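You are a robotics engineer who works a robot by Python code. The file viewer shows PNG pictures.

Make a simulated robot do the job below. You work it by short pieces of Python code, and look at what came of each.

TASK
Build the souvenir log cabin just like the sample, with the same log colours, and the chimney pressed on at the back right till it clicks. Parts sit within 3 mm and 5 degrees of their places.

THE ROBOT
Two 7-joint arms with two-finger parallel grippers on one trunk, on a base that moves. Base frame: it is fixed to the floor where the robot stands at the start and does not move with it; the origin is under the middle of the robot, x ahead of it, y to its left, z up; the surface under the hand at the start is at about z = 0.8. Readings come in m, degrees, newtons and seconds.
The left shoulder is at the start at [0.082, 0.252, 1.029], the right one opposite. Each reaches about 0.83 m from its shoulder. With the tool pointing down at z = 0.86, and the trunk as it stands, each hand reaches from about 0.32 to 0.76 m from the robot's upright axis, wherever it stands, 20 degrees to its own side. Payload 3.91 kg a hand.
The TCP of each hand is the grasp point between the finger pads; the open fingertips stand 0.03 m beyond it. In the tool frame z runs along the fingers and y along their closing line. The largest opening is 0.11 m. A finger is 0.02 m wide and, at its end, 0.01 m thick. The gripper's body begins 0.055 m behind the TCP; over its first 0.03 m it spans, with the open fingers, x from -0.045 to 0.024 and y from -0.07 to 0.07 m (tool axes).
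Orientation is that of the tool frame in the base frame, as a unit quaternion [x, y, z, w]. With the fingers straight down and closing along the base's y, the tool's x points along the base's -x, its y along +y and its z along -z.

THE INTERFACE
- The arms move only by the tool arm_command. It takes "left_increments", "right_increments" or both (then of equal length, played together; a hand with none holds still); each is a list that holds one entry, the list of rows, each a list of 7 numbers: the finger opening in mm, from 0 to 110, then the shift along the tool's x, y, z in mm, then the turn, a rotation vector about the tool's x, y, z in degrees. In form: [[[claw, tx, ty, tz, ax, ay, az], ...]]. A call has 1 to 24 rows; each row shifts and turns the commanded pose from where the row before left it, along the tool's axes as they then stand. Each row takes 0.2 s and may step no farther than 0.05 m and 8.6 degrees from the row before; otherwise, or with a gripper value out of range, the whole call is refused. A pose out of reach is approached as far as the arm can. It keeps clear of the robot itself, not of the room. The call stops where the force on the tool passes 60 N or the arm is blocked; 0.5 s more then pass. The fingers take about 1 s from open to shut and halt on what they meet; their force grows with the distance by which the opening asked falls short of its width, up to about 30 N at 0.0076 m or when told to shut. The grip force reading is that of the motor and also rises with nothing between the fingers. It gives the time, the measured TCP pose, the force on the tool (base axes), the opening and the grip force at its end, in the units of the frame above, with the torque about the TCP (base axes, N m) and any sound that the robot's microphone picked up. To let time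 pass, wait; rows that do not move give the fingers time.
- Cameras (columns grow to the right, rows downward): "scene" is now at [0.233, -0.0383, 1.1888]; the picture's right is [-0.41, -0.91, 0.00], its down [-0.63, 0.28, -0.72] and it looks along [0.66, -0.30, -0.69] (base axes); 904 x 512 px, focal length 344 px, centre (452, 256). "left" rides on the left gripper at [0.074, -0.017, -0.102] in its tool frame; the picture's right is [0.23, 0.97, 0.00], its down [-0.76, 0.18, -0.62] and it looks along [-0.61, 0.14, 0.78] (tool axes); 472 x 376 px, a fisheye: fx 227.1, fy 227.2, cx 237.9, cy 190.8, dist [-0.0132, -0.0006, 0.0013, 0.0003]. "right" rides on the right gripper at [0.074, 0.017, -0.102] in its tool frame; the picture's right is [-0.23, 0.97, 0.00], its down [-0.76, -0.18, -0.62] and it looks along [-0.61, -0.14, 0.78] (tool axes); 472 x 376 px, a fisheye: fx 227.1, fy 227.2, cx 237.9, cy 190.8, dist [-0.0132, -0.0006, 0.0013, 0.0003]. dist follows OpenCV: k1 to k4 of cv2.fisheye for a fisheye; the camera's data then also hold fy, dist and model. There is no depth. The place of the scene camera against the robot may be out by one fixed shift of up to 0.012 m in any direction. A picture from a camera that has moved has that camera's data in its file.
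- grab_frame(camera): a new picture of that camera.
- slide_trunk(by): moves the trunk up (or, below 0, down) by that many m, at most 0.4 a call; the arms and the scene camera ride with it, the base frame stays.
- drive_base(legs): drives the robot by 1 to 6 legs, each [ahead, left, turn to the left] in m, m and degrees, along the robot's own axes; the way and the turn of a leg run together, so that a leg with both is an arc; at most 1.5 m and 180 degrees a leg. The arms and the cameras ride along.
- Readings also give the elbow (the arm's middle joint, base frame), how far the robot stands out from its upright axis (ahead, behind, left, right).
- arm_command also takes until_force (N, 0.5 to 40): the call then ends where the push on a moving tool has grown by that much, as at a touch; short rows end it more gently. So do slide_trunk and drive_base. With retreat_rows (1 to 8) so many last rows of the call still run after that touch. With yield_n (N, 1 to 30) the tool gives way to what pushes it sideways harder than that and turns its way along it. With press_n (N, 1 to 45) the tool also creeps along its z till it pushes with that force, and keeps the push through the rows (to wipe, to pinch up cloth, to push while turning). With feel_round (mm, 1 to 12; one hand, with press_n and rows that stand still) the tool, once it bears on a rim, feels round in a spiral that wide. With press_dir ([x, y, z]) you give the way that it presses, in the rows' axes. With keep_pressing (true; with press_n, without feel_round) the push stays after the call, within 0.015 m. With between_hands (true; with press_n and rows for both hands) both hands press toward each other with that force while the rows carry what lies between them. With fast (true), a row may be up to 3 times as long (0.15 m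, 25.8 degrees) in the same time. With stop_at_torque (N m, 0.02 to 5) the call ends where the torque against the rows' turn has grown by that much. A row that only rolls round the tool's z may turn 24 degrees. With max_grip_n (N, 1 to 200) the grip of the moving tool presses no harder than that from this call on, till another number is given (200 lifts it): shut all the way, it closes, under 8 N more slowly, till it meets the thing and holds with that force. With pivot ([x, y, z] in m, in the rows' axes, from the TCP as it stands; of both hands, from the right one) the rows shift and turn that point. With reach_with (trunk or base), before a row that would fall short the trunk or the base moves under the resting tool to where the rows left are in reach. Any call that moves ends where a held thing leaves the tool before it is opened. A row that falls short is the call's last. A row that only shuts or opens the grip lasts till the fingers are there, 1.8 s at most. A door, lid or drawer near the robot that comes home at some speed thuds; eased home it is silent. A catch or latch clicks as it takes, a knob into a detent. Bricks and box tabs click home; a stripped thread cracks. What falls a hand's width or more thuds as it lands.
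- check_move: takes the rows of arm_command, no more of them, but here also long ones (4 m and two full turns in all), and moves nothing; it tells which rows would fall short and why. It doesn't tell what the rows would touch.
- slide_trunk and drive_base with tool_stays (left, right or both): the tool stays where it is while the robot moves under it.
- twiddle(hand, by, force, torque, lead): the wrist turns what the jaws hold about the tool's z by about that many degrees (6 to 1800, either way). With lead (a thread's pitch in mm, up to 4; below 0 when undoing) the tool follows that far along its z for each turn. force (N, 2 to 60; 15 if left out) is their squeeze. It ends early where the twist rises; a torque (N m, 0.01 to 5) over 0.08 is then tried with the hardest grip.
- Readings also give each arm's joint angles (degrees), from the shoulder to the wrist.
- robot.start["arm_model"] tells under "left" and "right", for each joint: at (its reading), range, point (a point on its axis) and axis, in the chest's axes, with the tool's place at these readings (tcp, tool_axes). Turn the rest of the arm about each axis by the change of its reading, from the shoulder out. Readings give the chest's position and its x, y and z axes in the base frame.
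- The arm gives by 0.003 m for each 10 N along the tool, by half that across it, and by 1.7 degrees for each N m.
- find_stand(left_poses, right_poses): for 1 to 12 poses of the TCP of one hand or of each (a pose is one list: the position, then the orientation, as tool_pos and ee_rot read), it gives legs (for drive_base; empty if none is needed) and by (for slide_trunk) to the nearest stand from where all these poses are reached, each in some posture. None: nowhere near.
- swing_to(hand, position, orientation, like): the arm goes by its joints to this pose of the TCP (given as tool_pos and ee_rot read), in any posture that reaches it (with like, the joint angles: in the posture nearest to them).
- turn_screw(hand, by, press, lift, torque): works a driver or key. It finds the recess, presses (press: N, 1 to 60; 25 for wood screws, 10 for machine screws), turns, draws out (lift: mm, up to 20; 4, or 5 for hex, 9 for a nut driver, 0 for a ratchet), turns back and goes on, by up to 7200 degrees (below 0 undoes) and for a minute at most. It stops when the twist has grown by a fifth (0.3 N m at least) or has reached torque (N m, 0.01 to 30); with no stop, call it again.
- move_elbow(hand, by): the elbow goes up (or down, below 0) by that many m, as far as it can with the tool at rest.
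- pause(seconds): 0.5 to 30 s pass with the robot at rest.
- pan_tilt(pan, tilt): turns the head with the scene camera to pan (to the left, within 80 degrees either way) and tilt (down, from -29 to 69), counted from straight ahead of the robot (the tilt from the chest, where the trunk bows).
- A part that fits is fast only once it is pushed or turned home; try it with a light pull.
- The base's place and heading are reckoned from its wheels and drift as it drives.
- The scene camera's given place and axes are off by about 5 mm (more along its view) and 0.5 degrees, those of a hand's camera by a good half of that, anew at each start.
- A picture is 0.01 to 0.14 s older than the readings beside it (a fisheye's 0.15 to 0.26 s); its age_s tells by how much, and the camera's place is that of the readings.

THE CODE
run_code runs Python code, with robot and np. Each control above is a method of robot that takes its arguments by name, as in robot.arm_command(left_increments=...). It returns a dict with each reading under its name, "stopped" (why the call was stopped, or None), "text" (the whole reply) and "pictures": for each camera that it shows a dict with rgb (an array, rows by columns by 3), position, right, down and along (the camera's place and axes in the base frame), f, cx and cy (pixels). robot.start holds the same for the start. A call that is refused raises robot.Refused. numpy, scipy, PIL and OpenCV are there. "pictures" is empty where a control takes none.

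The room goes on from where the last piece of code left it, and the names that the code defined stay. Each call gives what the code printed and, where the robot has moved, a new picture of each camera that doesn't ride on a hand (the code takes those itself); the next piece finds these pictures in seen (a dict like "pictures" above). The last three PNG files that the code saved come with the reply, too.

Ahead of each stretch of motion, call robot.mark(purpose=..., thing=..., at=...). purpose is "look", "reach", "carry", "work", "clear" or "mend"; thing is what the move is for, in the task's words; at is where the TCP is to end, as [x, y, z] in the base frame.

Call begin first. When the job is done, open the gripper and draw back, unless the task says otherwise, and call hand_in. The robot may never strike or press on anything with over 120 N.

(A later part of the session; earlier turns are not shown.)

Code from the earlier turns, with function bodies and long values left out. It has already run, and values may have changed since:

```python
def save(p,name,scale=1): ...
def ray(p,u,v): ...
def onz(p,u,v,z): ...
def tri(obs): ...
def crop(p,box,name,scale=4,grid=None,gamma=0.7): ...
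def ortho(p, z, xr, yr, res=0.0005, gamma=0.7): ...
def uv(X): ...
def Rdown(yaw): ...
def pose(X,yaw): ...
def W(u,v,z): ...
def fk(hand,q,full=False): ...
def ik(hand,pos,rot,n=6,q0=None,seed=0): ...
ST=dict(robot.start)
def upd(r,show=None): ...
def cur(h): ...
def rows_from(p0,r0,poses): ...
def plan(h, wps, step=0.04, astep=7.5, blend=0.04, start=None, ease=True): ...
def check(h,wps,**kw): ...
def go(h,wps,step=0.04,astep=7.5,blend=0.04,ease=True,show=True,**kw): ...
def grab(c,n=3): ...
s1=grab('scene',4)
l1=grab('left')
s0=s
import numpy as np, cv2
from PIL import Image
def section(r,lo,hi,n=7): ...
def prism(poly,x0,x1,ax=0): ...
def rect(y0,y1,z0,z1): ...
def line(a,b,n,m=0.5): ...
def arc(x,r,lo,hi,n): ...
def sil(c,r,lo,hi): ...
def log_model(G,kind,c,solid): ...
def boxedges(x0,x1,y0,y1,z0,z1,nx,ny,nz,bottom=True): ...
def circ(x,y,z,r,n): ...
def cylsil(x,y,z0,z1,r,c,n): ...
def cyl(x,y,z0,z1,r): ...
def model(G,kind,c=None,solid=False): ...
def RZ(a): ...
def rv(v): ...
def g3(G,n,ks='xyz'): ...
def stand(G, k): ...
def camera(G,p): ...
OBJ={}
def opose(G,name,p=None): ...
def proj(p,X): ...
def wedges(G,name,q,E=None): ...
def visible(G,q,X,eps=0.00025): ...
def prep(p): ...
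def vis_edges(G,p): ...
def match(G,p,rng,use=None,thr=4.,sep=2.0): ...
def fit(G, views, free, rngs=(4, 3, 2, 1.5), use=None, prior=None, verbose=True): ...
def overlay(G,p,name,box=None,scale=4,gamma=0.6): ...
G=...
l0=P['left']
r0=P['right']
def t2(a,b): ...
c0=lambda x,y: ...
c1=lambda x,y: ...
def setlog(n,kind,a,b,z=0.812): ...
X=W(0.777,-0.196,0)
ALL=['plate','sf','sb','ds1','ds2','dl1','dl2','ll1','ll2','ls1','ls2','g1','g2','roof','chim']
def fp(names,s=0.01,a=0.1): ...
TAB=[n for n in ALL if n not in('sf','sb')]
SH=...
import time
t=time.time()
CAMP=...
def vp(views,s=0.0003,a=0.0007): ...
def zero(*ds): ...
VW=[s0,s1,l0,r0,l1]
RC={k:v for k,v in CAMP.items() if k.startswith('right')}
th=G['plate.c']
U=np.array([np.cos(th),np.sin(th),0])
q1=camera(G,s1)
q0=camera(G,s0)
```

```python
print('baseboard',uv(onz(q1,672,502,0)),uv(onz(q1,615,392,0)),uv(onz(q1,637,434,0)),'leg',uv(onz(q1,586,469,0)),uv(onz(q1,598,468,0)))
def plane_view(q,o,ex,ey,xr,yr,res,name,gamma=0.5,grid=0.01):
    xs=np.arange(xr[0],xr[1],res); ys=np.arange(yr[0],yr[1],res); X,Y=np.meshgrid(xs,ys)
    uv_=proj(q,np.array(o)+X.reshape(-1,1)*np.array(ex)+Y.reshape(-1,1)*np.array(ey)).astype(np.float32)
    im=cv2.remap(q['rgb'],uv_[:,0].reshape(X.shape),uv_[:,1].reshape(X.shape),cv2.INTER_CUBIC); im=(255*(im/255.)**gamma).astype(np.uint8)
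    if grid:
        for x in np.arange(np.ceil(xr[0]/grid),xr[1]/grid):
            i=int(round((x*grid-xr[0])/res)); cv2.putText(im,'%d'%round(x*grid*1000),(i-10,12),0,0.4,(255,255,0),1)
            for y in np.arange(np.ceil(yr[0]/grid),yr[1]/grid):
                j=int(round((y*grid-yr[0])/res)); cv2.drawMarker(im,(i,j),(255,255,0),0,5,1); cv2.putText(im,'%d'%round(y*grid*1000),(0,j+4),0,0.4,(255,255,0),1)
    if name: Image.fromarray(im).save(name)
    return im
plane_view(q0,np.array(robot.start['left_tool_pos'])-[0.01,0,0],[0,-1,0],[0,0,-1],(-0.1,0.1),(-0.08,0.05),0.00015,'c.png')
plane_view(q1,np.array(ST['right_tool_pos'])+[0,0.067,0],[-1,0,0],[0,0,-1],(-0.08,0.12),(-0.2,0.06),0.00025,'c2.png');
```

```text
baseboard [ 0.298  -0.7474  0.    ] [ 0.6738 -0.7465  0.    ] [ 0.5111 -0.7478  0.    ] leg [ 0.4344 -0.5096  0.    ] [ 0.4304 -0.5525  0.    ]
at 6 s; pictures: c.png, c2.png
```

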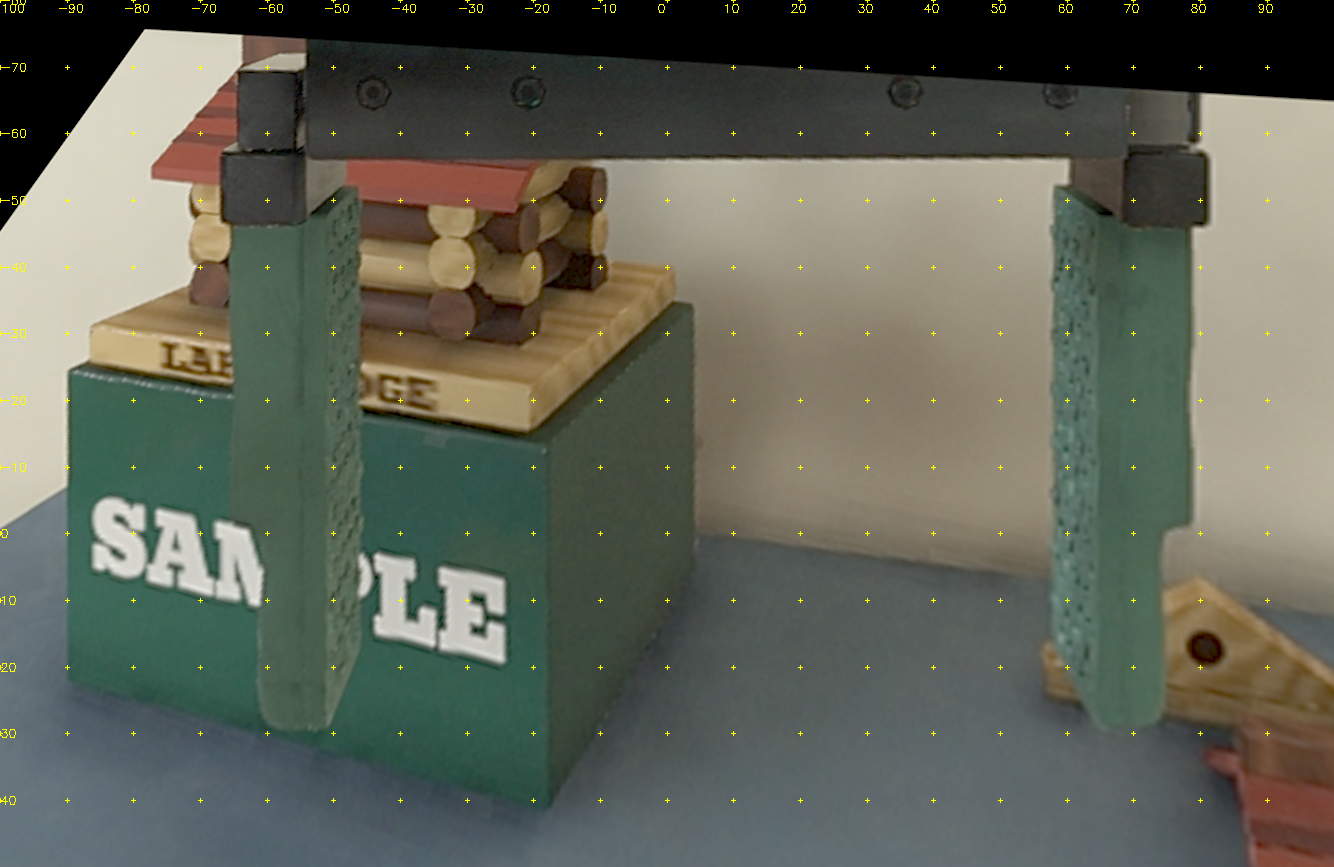

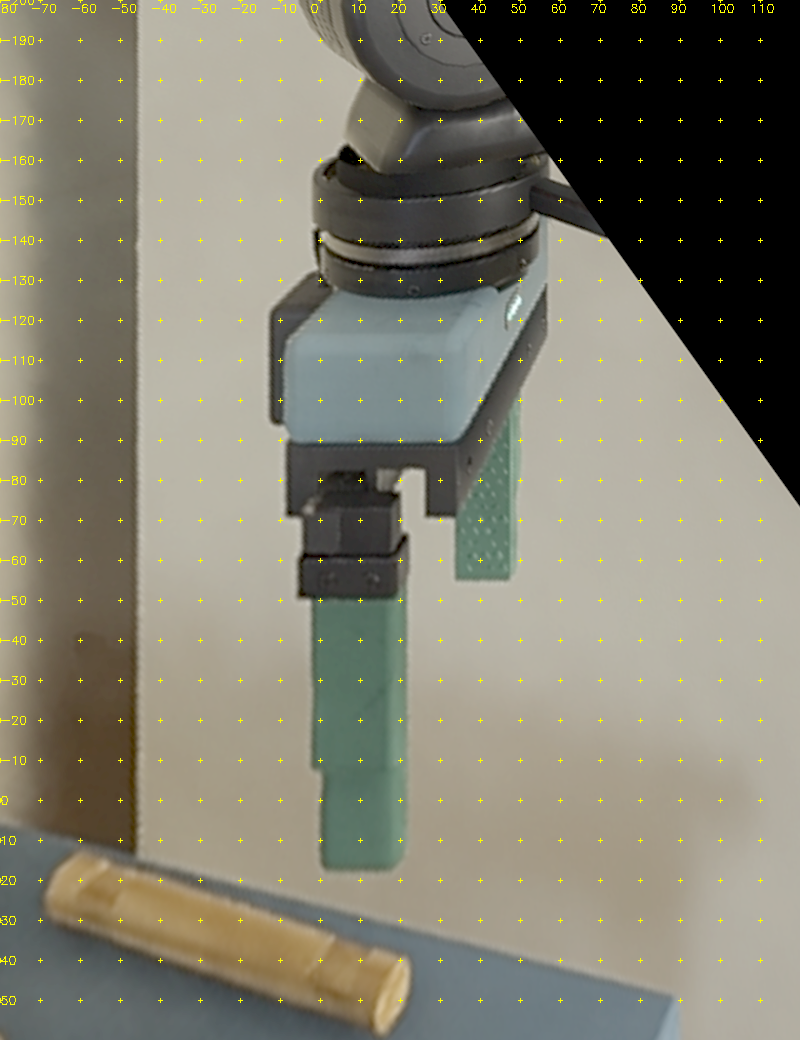

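```python
# point marks on the grippers as extra constraints: first just shift the gauge
for n in TAB: G[n+'.y']+=0.006
G['shift.y']+=0.006; G['left.x']+=0.0055; G['right.x']+=0.0055
q1=camera(G,s1);q0=camera(G,s0)
CP=np.array(ST['chest position']); CA=np.array(ST['chest axes']).T
def tp(n,z): X=uv(opose(G,n)[1]); return X[0],X[1],z
pu,pv,_=tp('plate',0)
tests={'ds1':('right',*tp('ds1',0.84),0),'ds2':('right',0.807,-0.315,0.84,0),'dl1':('right',*tp('dl1',0.84),0),'dl1up':('right',*tp('dl1',0.95),0),'ll2':('right',*tp('ll2',0.84),0),'chim':('right',*tp('chim',0.85),0),'roof':('right',*tp('roof',0.89),90),
'g2R':('right',*tp('g2',0.86),90),'sf':('right',pu-0.045,pv,0.88,90),'sfup':('right',pu-0.045,pv,0.96,90),'roofup':('right',pu,pv,1.03,90),'sideL':('right',pu,pv+0.07,0.93,0),
'ls1':('left',*tp('ls1',0.84),90),'ls1up':('left',*tp('ls1',0.9),90),'ls2':('left',*tp('ls2',0.84),90),'LsideR':('left',pu,pv-0.07,0.89,0),'LsideRup':('left',pu,pv-0.07,0.95,0),'LsideLup':('left',pu,pv+0.07,0.95,0),'g2L':('left',*tp('g2',0.86),-90)}
def local(C,hd,u,v,z,y): return RZ(-np.radians(hd))@np.array([u-C[0],v-C[1],z]),y-hd
for C,hd in (((0.20,-0.06),0),((0.21,-0.06),-10),((0.23,-0.06),-15)):
    o={}
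    for k,(h,u,v,z,y) in tests.items():
        X,yy=local(C,hd,u,v,z,y); r=robot.find_stand(**{h+'_poses':[pose(X,yy)]})
        e,q=ik(h,X,Rdown(yy),n=2,q0=ST[h+'_joint angles'])
        if r['legs']!=[] or r['by'] or e>0.5: o[k]=(r['legs'],r['by'],round(e,1))
    print(C,hd,o)
```

```text
(0.2, -0.06) 0 {'ds2': ([[0.075, 0.0, 0.0]], 0.0, np.float64(0.0)), 'dl1up': ([], 0.0, np.float64(1.2)), 'll2': ([], -0.1, np.float64(0.0)), 'chim': ([[0.075, 0.0, 0.0]], 0.0, np.float64(0.0)), 'roof': ([], -0.1, np.float64(0.1)), 'g2R': ([[0.15, 0.0, 0.0]], -0.1, np.float64(37.9)), 'sfup': ([[-0.075, 0.0, 0.0]], 0.0, np.float64(8.7)), 'ls1up': ([], 0.0, np.float64(4.3)), 'ls2': ([], 0.0, np.float64(0.7)), 'LsideR': ([[0.0, -0.075, 0.0]], 0.0, np.float64(8.9)), 'LsideRup': ([[0.0, -0.075, 0.0]], 0.0, np.float64(9.5)), 'g2L': ([[0.15, -0.075, 0.0]], -0.1, np.float64(49.7))}
(0.21, -0.06) -10 {'ds2': ([[0.075, 0.0, 0.0]], -0.1, np.float64(0.0)), 'dl1': ([], 0.0, np.float64(0.6)), 'll2': ([[0.075, 0.0, 0.0]], -0.1, np.float64(0.0)), 'chim': ([[0.075, 0.0, 0.0]], -0.1, np.float64(0.0)), 'roof': ([[0.075, 0.075, 0.0]], 0.0, np.float64(0.9)), 'g2R': ([[0.225, 0.075, 0.0]], 0.0, np.float64(62.9)), 'ls1': ([], 0.0, np.float64(4.1)), 'ls1up': ([[0.0, -0.075, 0.0]], 0.0, np.float64(31.1)), 'LsideR': ([], -0.1, np.float64(3.2)), 'LsideRup': ([], 0.0, np.float64(0.9)), 'g2L': ([[0.15, -0.075, 0.0]], 0.0, np.float64(11.3))}
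(0.23, -0.06) -15 {'ds2': ([[0.075, 0.0, 0.0]], -0.1, np.float64(0.0)), 'dl1up': ([], 0.0, np.float64(1.1)), 'll2': ([[0.075, 0.0, 0.0]], -0.1, np.float64(0.0)), 'chim': ([[0.075, 0.0, 0.0]], -0.1, np.float64(0.0)), 'roof': ([[0.075, 0.075, 0.0]], 0.0, np.float64(0.3)), 'g2R': ([[0.225, 0.075, 0.0]], 0.0, np.float64(67.2)), 'ls1': ([[-0.075, 0.0, 0.0]], 0.0, np.float64(19.1)), 'ls1up': ([[0.0, -0.075, 0.0]], 0.0, np.float64(47.7)), 'g2L': ([[0.075, 0.0, 0.0]], -0.1, np.float64(16.7))}
at 6 s; pictures: scene
```

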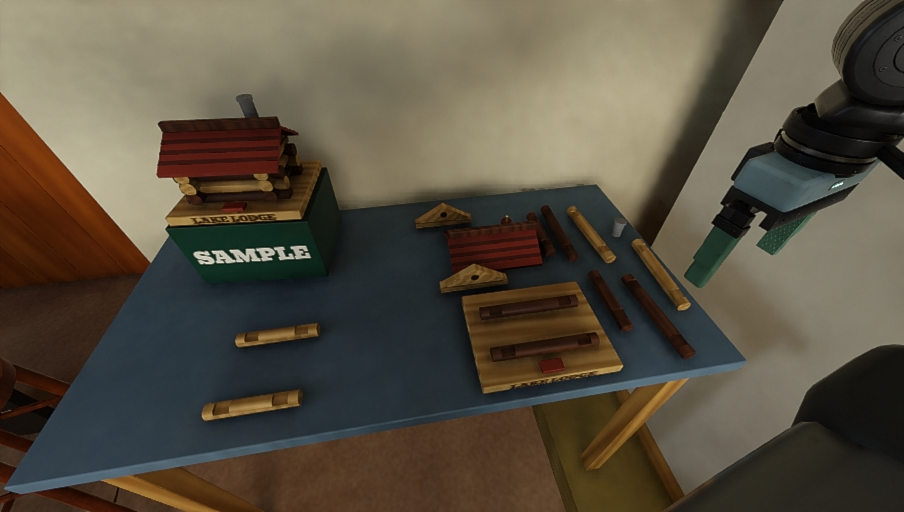

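```python
def chk(h,poses):
    rows=rows_from(*cur(h),[(p,r,40) for p,r in poses]); r=robot.check_move(**{h+'_increments':[rows]}); print(r['text']); return r
def loc_poses(C,hd,L): 
    o=[]
    for u,v,z,y in L:
        X,yy=local(C,hd,u,v,z,y); o.append((X,Rdown(yy)))
    return o
L=[(*tp('ds1',0.9),0),(*tp('ds1',0.838),0),(*tp('ds1',0.91),0),(pu,pv-0.07,0.91,0),(pu,pv-0.07,0.865,0),(pu,pv-0.07,0.93,0),(0.807,-0.315,0.93,0),(0.807,-0.315,0.838,0),(0.807,-0.315,0.93,0),(pu+0.02,pv+0.07,0.93,0),(pu+0.02,pv+0.07,0.865,0),(*tp('ll1',0.92),0),(*tp('ll1',0.838),0),(pu-0.045,pv,0.94,90),(pu-0.045,pv,0.875,90),(*tp('ll2',0.92),0),(*tp('ll2',0.838),0),(pu+0.045,pv,0.92,90)]
for C in ((0.18,-0.04),(0.195,-0.04),(0.21,-0.04)):
    print(C); chk('right',loc_poses(C,0,L))
    chk('left',loc_poses(C,0,[(*tp('ls1',0.88),90),(*tp('ls1',0.838),90),(0.5,0.25,0.9,80),(pu,pv+0.07,0.94,0),(pu,pv+0.07,0.89,0)]))
```

```text
(0.18, -0.04)
every row is in reach
every row is in reach
(0.195, -0.04)
every row is in reach
every row is in reach
(0.21, -0.04)
right hand would fall short: row 14 (row 14: joint 4 at its end (1 is at the shoulder); short by 0.056 m and 13.0 degrees; another posture of the arm reaches the last pose; with reach_with the robot looks for a place from which the rows are in reach)
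every row is in reach
at 6 s; pictures: scene
```

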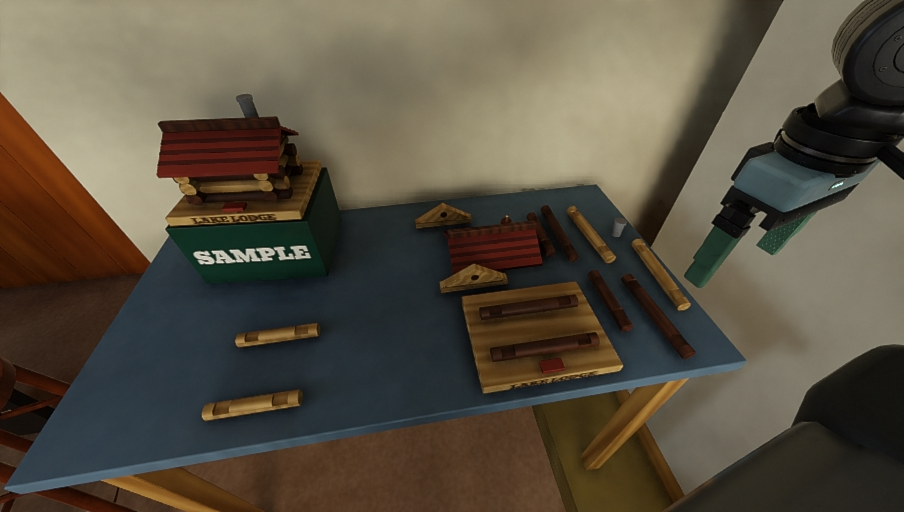

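```python
def leg_to(xy,hd):
    x,y,h=ST['robot x, y, heading']; d=np.radians(hd-h); v=RZ(-np.radians(h)-d/2)@np.array([xy[0]-x,xy[1]-y,0])/np.sinc(d/2/np.pi)
    return [float(v[0]),float(v[1]),float(hd-h)]
leg=leg_to(W(0.183,-0.04,0),np.degrees(th)); print(leg)
robot.mark(purpose='reach',thing='dark short log',at=[0.445,-0.513,0.838])
r=upd(robot.drive_base(legs=[leg])); print(r['text'])
STAND=1; NV=[0]; VIEWS={p['id']:p for p in VW}
def view(c,objs=None):
    p=grab(c,3); NV[0]+=1; p.update(st=STAND,id='%s_%d'%(c[0],NV[0]),objs=list(objs or ALL),tools={h:cur(h) for h in('left','right')},ws={h:ST[h+'_gripper_width'] for h in('left','right')}); VIEWS[p['id']]=p; return p
s2=view('scene'); r2=view('right'); l2=view('left')
overlay(G,s2,'c.png',None,2); overlay(G,r2,'c2.png',None,3); overlay(G,l2,'c3.png',None,3)
```

```text
[0.17807896143613794, -0.06020938272495744, -14.862308475672052]
time_s: 7.9
left_tool_pos: [0.6329, 0.1486, 1.1001]
left_ee_rot: [-0.419, 0.908, -0.002, -0.002]
left_ft_force: [0.3, -0.3, 0.1]
left_moment: [0.02, 0.04, 0.01]
left_gripper_width: 0.066
left_finger_force: 0.1
left_joint angles: [143.1, 70.6, -113.2, 121.5, -75.8, 92.0, -66.4]
left_elbow: [0.4691, 0.4132, 1.2734]
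right_tool_pos: [0.3381, -0.5744, 1.1274]
right_ee_rot: [0.133, 0.991, 0.0, -0.001]
right_ft_force: [1.1, -0.3, 0.4]
right_moment: [0.02, 0.01, -0.01]
right_gripper_width: 0.1099
right_finger_force: 0.1
right_joint angles: [54.8, 105.0, -20.2, 129.7, 109.9, -94.6, 33.3]
right_elbow: [0.0369, -0.6415, 1.2824]
trunk travel left (down, up): [-0.46, 0.054]
robot x, y, heading: [0.1668, -0.0779, -15.2]
stands out: [0.447, 0.28, 0.629, 0.652]
chest position: [0.1919, -0.0879, 1.2093]
chest axes: [[0.9128, -0.2472, -0.3251], [0.2615, 0.9652, 0.0002], [0.3137, -0.0852, 0.9457]]
head pan, tilt: [-24.2, 43.9]
at 8 s; pictures: scene, c.png, c2.png, c3.png
```

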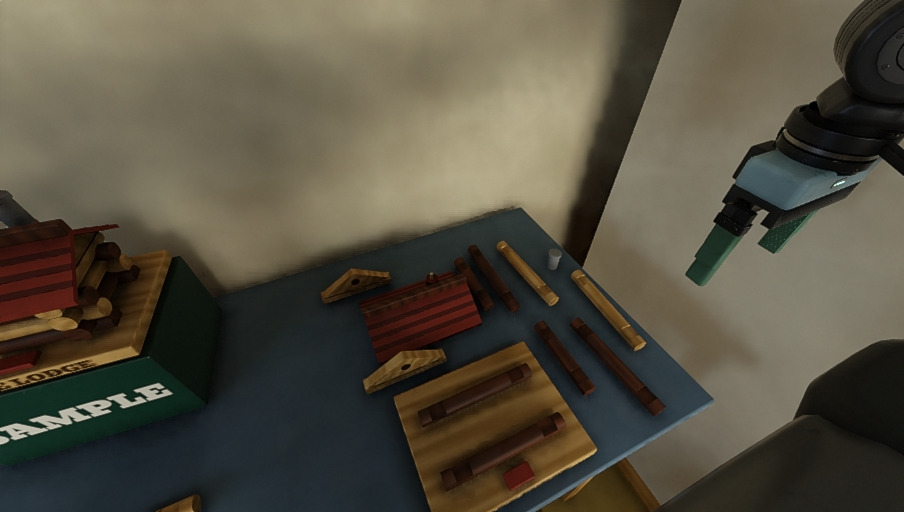

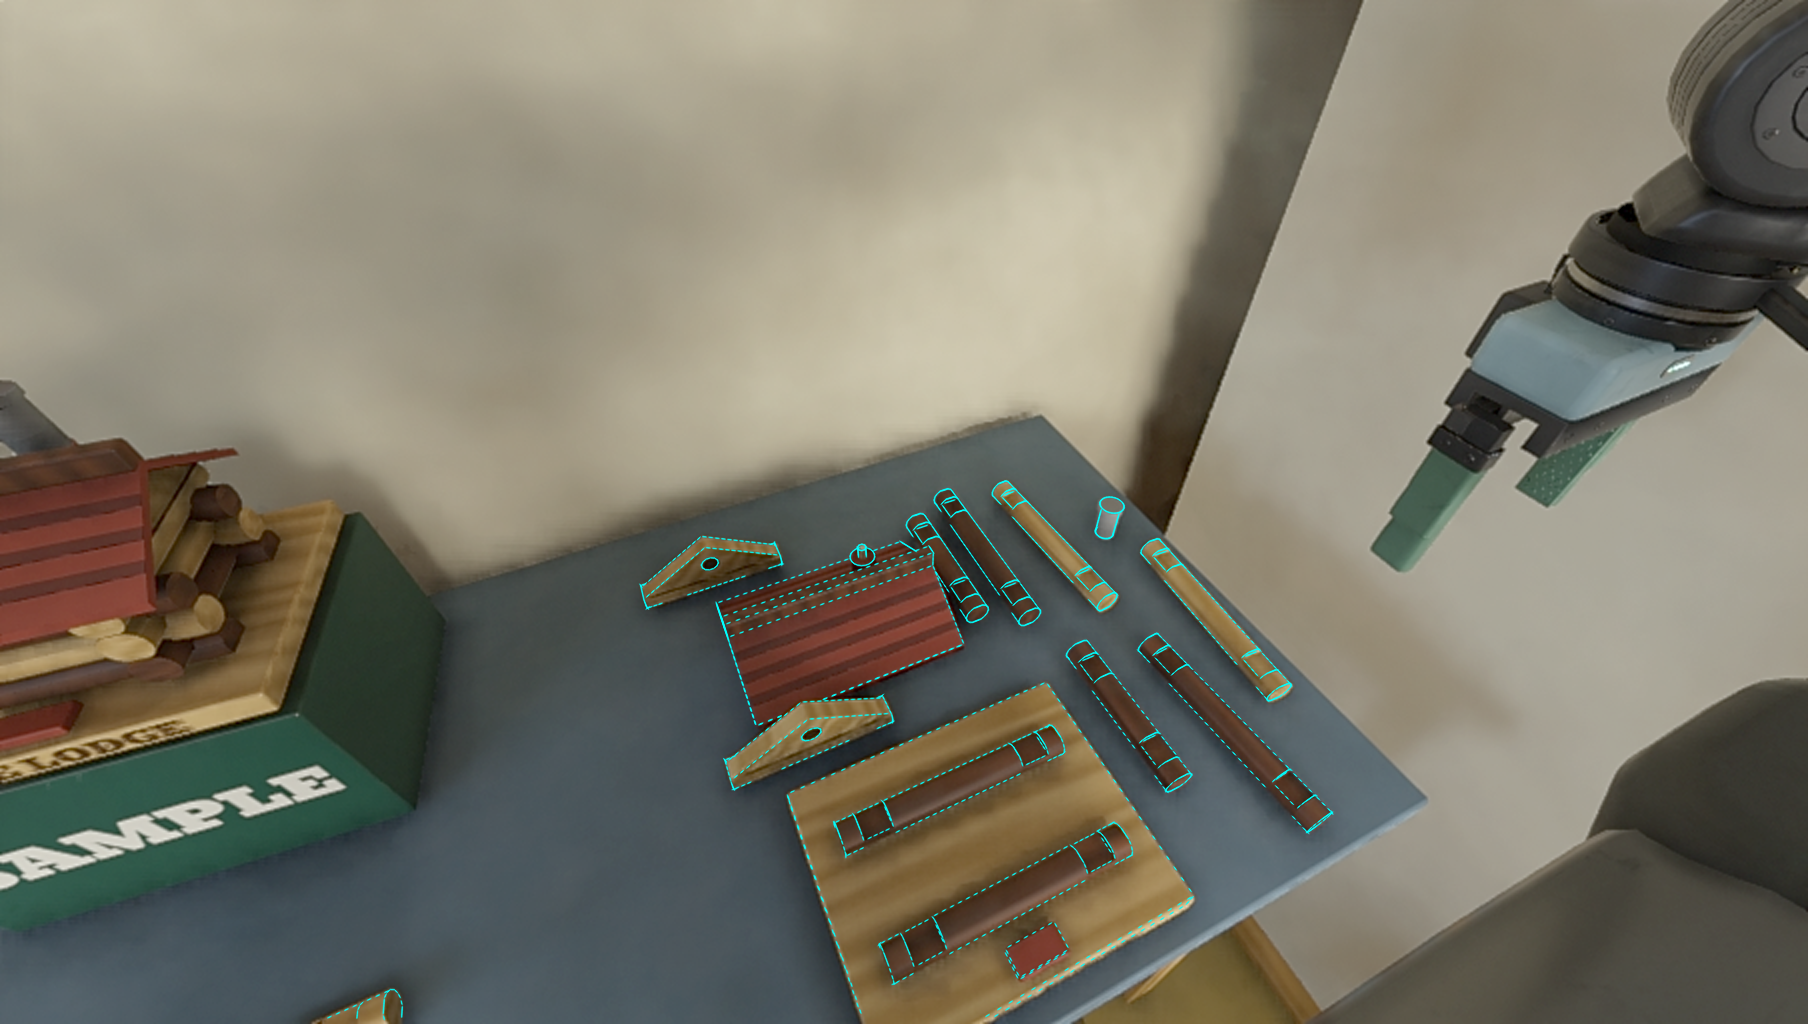

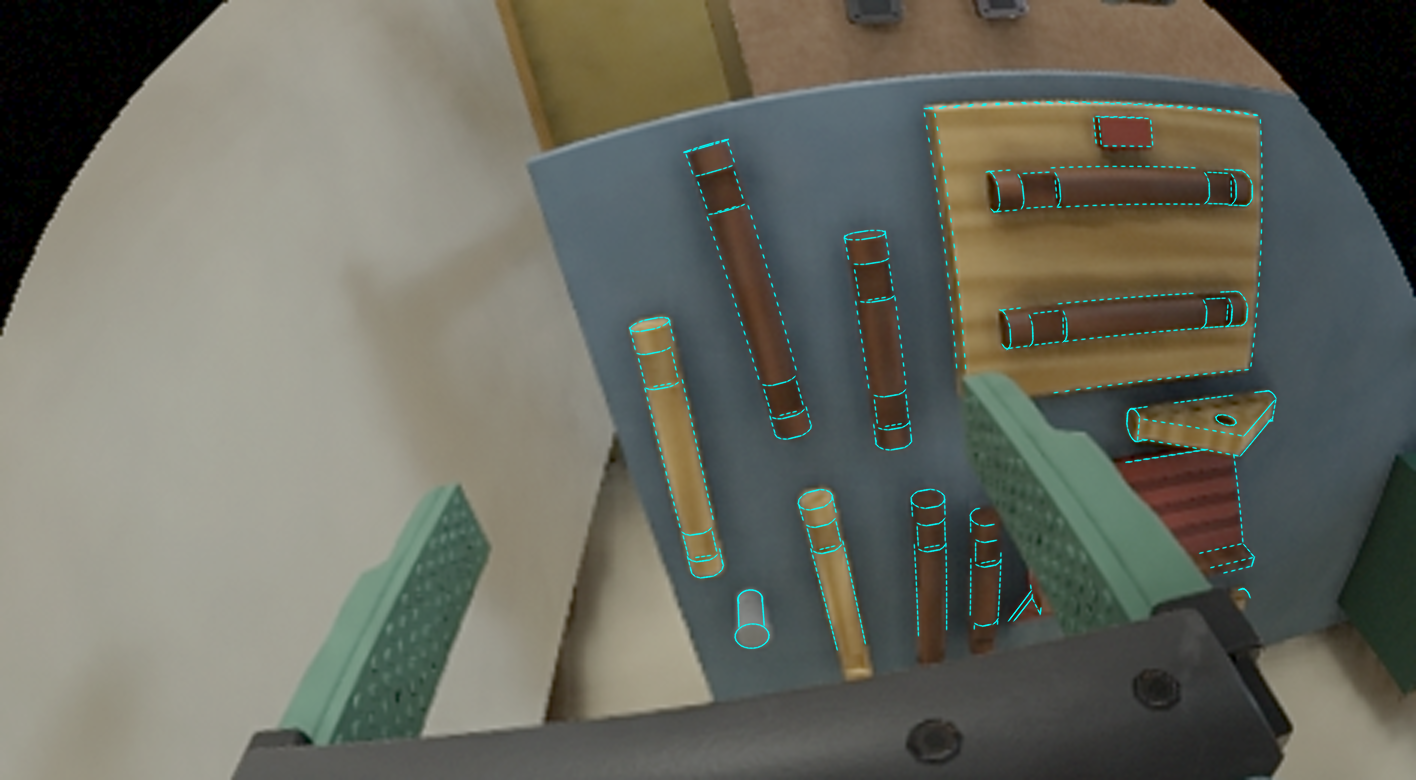

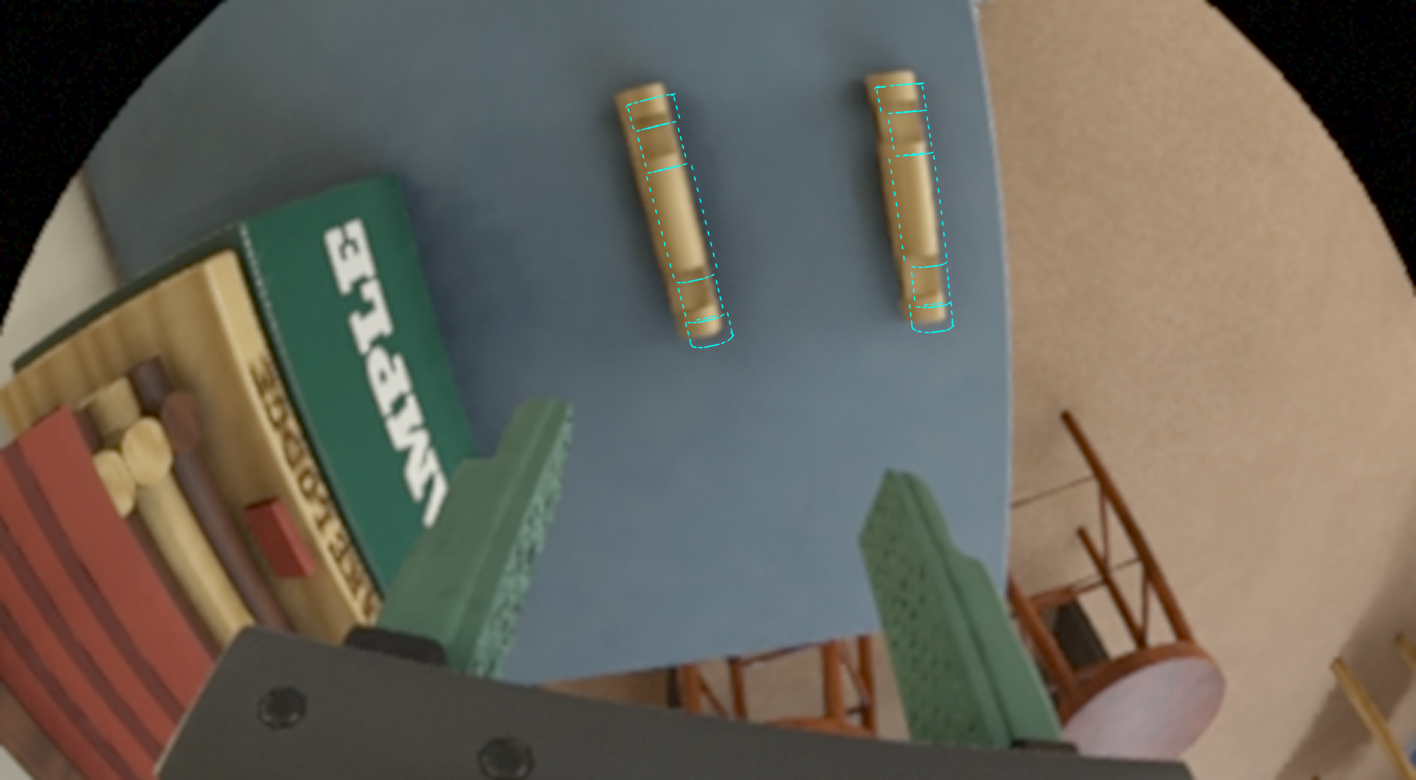

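```python
G['left.x']-=0.0055
def sp(k): return {'st%d.x'%k:0.01,'st%d.y'%k:0.01,'st%d.c'%k:0.02,'st%d.z'%k:0.0005}
for n in TAB: G[n+'.y']-=0.006
G['shift.y']-=0.006; G['right.x']-=0.0055
VW=[s0,s1,l0,r0,l1,s2,r2,l2]
fit(G,VW,{**fp(TAB),'zt':0.01,**{k:0.002 for k in SH},**CAMP,**vp(VW),**sp(0)},rngs=(4,3,2,1.5,1.5),prior=zero(CAMP,vp(VW),sp(0)),verbose=SH+['zt','plate','ds1','scene','shift','left','right','st0'])
def grasp(n,z,along=0.,flip=0):
    M,t=opose(G,n); yaw=np.degrees(np.arctan2(M[1,0],M[0,0])); X=t+M[:,0]*along; X[2]=z
    return X,Rdown(yaw+flip)
def safe_go(h,wps,**kw):
    r=check(h,wps,**{k:v for k,v in kw.items() if k in('step','astep','blend')})
    if 'every row is in reach' not in r['text']: raise RuntimeError('not in reach')
    return go(h,wps,**kw)
X,Q=grasp('ds1',0.885); print(X)
robot.mark(purpose='reach',thing='dark short log',at=[X[0],X[1],0.838])
safe_go('right',[(X,Q,44)])
r3=view('right'); s3=view('scene')
overlay(G,r3,'c2.png',None,3)
```

```text
med|e| {'s0': (0.21, 1659), 's1': (0.22, 1786), 'l0': (0.26, 1015), 'r0': (0.26, 1149), 'l1': (0.25, 96), 's_1': (0.21, 1613), 'r_2': (0.25, 1195), 'l_3': (0.26, 120)}
plate.x 442.50(0.99); plate.y -335.63(0.88); plate.c -14.77(0.14); ds1.x 444.42(1.33); ds1.y -518.75(1.11); ds1.c -14.83(0.21); zt 804.91(2.17); r 12.46(0.04); hf 11.67(0.13); hn 6.05(0.13); w 24.65(0.15); Ll 195.85(0.40); al 70.03(0.16); Ls 145.88(0.32); as 44.99(0.10); zs 6.42(0.27); ghb 6.41(0.59); gb 71.78(1.01); gH 51.04(0.37); gt 8.43(0.16); gwr 8.40(0.21); gwz 26.10(0.40); pu0 -98.25(0.23); pu1 98.89(0.30); pv 124.44(0.25); pt 21.40(0.29); du0 -89.85(0.35); du1 -71.19(0.37); dv 19.83(0.30); dt 7.01(0.55); rL 105.20(0.26); re 76.91(0.36); rze 7.36(0.58); rza 53.47(0.57); rhb 4.92(0.28); rzb 69.93(0.48); px -44.12(0.57); py -33.32(1.13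); pz 54.81(1.00); pr 12.35(0.43); qz 68.23(0.91); cr 10.28(0.22); ch 43.92(0.47); cR 13.11(0.32); scene.x 0.44(3.56); scene.y -3.74(3.62); scene.z 0.82(3.61); shift.x 2.77(3.56); shift.y -1.74(3.56); shift.z 2.13(3.68); scene.a -0.30(0.05); scene.b -0.43(0.10); scene.c 0.23(0.10); left.x -4.43(0.98); right.x -4.83(1.23); left.y -3.11(1.55); right.y 1.83(1.70); left.z -1.32(1.70); right.z 1.30(1.78); left.a 0.16(0.11); right.a -0.16(0.10); left.b 0.07(0.10); right.b -0.08(0.10); left.c 0.08(0.11); right.c -0.21(0.11); st0.x -1.91(0.57); st0.y -0.44(0.57); st0.c -0.06(0.04); st0.z -0.27(0.32)
[ 0.4444 -0.5187  0.885 ]
8 rows: every row is in reach
extra: {"right joints allow a turn about the tool's z of": [140.0, -220.0]}
right t 10.0 pos [0.4426, -0.5173, 0.8842] rpy [ -0.33  -0.16 -14.82] F [0.1, -0.3, -0.2] M [0.04, -0.03, -0.01] w 0.0437 gf 0.0 
   q [42.5, 62.0, -34.9, 120.1, 63.4, -95.8, 42.3] elbow [0.1574, -0.6357, 1.0546]
at 10 s; pictures: scene, c2.png
```

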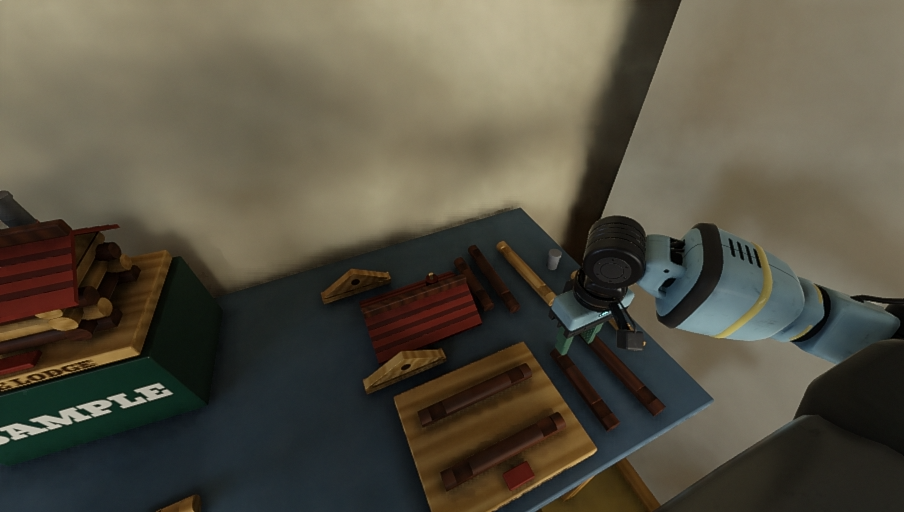

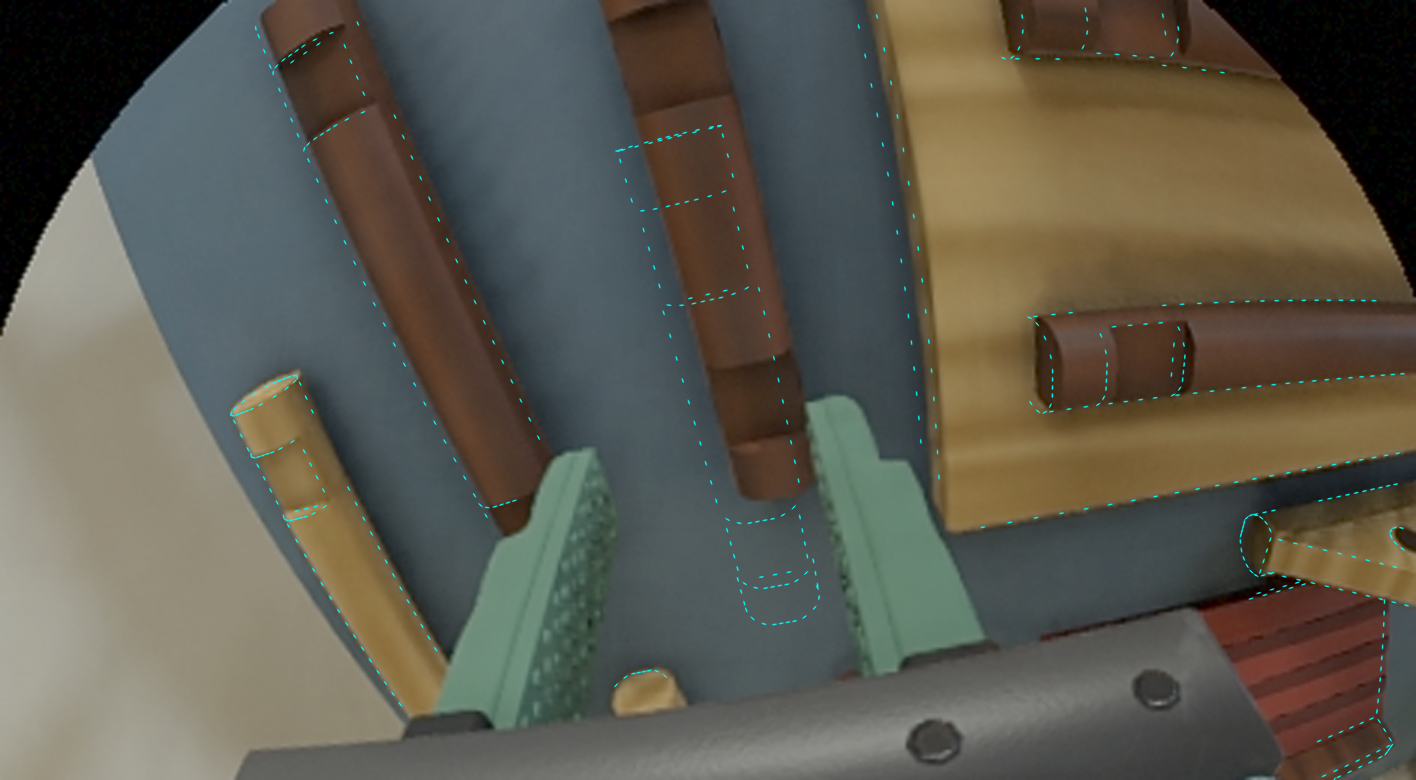

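```python
def rebirth(old,new,**kw):
    OBJ[new]=dict(OBJ[old]); 
    for k in 'xyc': G[new+'.'+k]=G.get(old+'.'+k,0.)
    ALL[ALL.index(old)]=new
rebirth('ds1','ds1b')
q=camera(G,s3); A=onz(q,612,426,0.816); print(uv(A)); C=A+U*0.073; G['ds1b.x'],G['ds1b.y']=C[:2]
r3['objs']=list(ALL); s3['objs']=list(ALL)
s3['block']=[[(548,300),(585,260),(585,215),(904,200),(904,512),(660,512),(800,380),(650,330),(650,352),(612,352),(600,325),(570,340)]]
TAB=TAB+['ds1b']
fit(G,[s3],fp(['ds1b']),rngs=(4,3,2),use=['ds1b'])
VW=[s0,s1,l0,r0,l1,s2,r2,l2,r3,s3]
fit(G,VW,{**fp(TAB),'zt':0.01,**{k:0.002 for k in SH},**CAMP,**vp(VW),**sp(0)},rngs=(5,4,3,2,1.5,1.5),prior=zero(CAMP,vp(VW),sp(0)),verbose=SH+['zt','plate','ds1b','scene','shift','left','right','st0'])
overlay(G,r3,'c2.png',None,4);overlay(G,s3,'c.png',(300,220,720,512),4)
print(uv(opose(G,'ds1b')[1]))
```

```text
[ 0.4305 -0.3839  0.816 ]
med|e| {'s_5': (0.14, 96)}
ds1b.x 387.70(0.32); ds1b.y -499.27(0.30); ds1b.c -14.30(0.37)
med|e| {'s0': (0.21, 1673), 's1': (0.22, 1815), 'l0': (0.27, 1019), 'r0': (0.27, 1139), 'l1': (0.19, 126), 's_1': (0.21, 1619), 'r_2': (0.26, 1194), 'l_3': (0.23, 216), 'r_4': (0.21, 426), 's_5': (0.21, 1398)}
plate.x 448.03(0.87); plate.y -331.32(0.74); plate.c -14.94(0.12); ds1b.x 392.83(1.18); ds1b.y -494.95(0.85); ds1b.c -14.58(0.29); zt 805.58(2.05); r 12.46(0.03); hf 11.62(0.12); hn 6.03(0.11); w 24.69(0.12); Ll 195.63(0.28); al 69.93(0.12); Ls 145.90(0.25); as 44.96(0.07); zs 6.86(0.23); ghb 6.45(0.46); gb 71.99(0.83); gH 51.11(0.33); gt 8.35(0.12); gwr 8.42(0.18); gwz 26.18(0.34); pu0 -98.06(0.17); pu1 99.12(0.23); pv 124.62(0.17); pt 21.10(0.26); du0 -89.79(0.30); du1 -71.13(0.31); dv 19.86(0.28); dt 7.35(0.54); rL 105.02(0.20); re 76.93(0.27); rze 7.90(0.49); rza 53.89(0.49); rhb 4.92(0.23); rzb 70.36(0.40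); px -44.25(0.49); py -33.95(1.02); pz 54.71(0.97); pr 12.38(0.38); qz 68.09(0.87); cr 10.36(0.20); ch 43.92(0.44); cR 13.17(0.28); scene.x -2.88(3.56); scene.y -4.77(3.62); scene.z 1.53(3.61); shift.x 5.11(3.55); shift.y 0.77(3.55); shift.z 2.40(3.68); scene.a -0.33(0.04); scene.b -0.36(0.09); scene.c 0.36(0.09); left.x -0.78(0.90); right.x -0.34(1.00); left.y 0.48(1.49); right.y 4.38(1.51); left.z 1.71(1.65); right.z 3.76(1.70); left.a 0.04(0.10); right.a -0.08(0.06); left.b 0.04(0.09); right.b -0.02(0.08); left.c 0.18(0.10); right.c -0.06(0.10); st0.x -0.18(0.45); st0.y -0.85(0.51); st0.c -0.11(0.03); st0.z 0.04(0.27)
[ 0.506  -0.3785  0.8172]
at 10 s; pictures: c2.png, c.png
```

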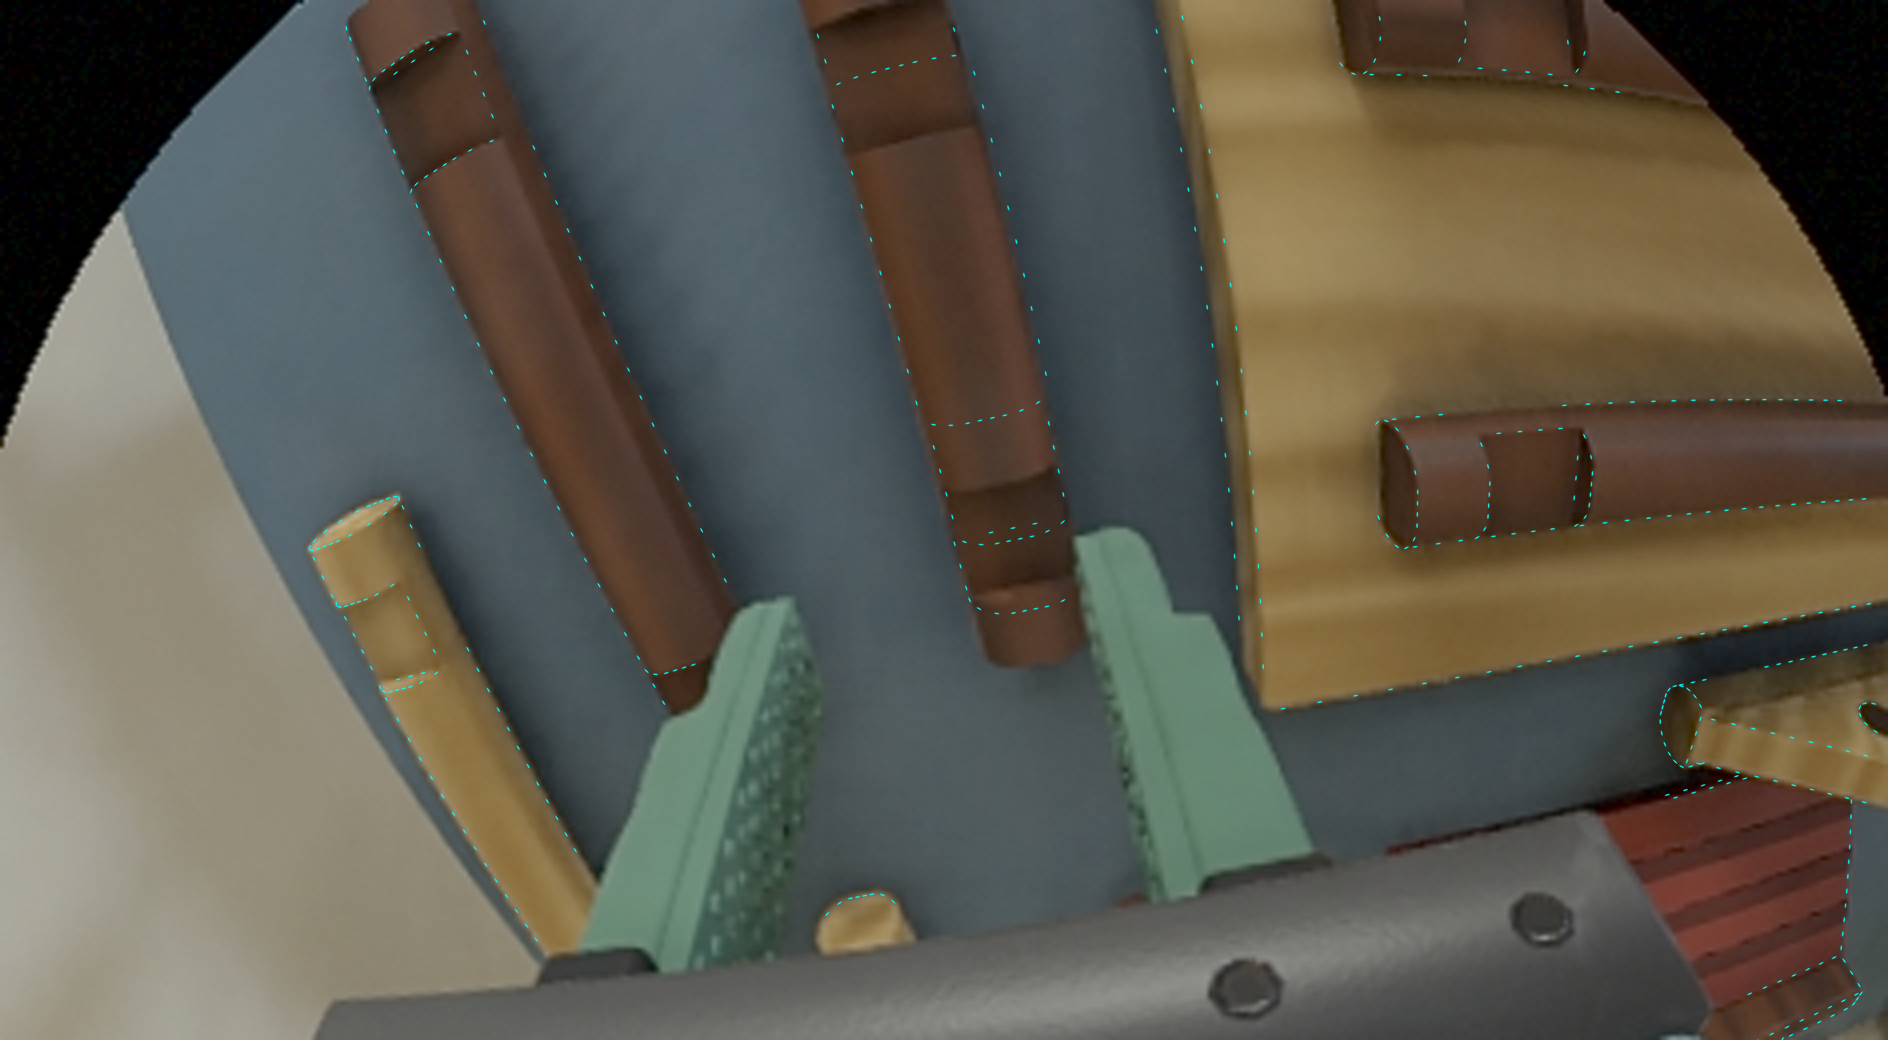

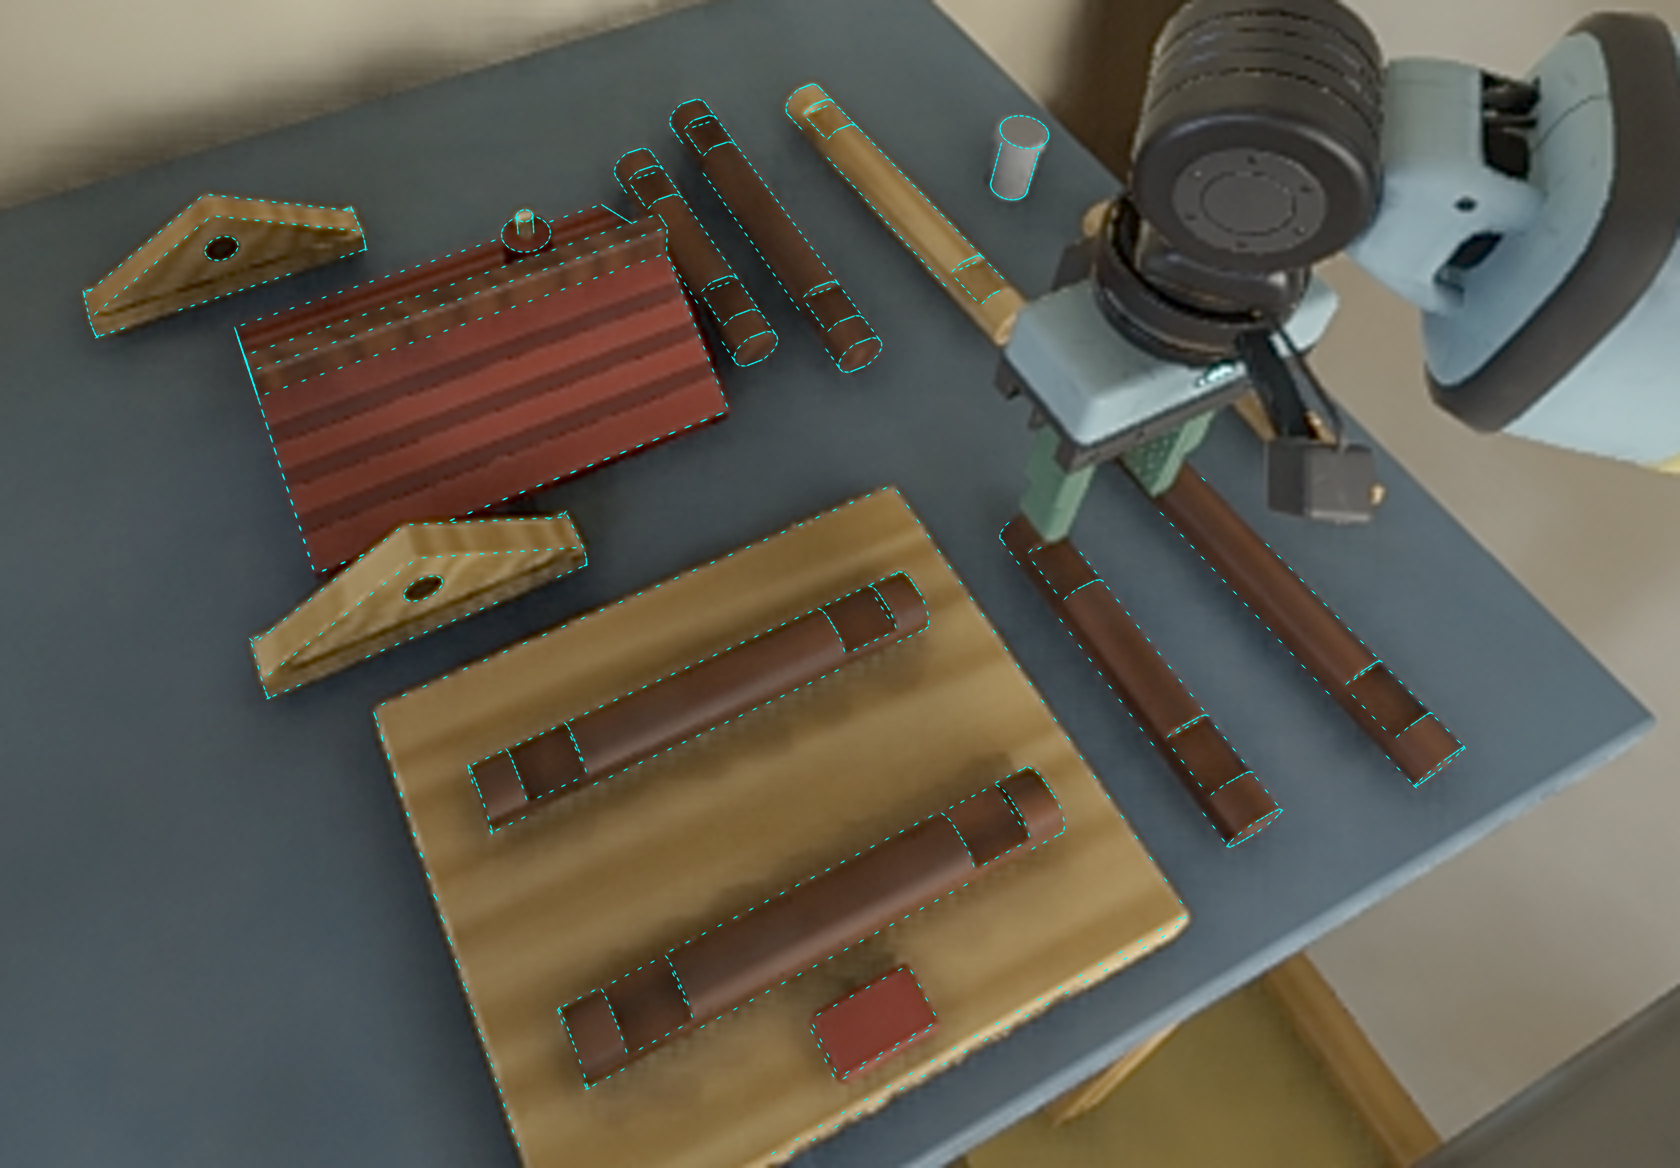

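```python
time.sleep(0.5)
r4=view('right'); s4=view('scene'); s4['block']=s3['block']
print(r3['position'],r4['position'],r3['along'],r4['along'],r4['age_s'], s3['position'],s4['position'])
print(robot.grab_frame(camera='right').keys())
overlay(G,r4,'c2.png',None,3);overlay(G,s4,'c.png',(300,220,720,512),3)
```

```text
[ 0.3745 -0.4813  0.9865] [ 0.3745 -0.4813  0.9865] [ 0.5519 -0.297  -0.7792] [ 0.5519 -0.297  -0.7792] 0.175 [ 0.3147 -0.1603  1.3768] [ 0.3147 -0.1603  1.3768]
dict_keys(['stopped', 'text', 'taken', 'pictures'])
at 10 s; pictures: c2.png, c.png
```

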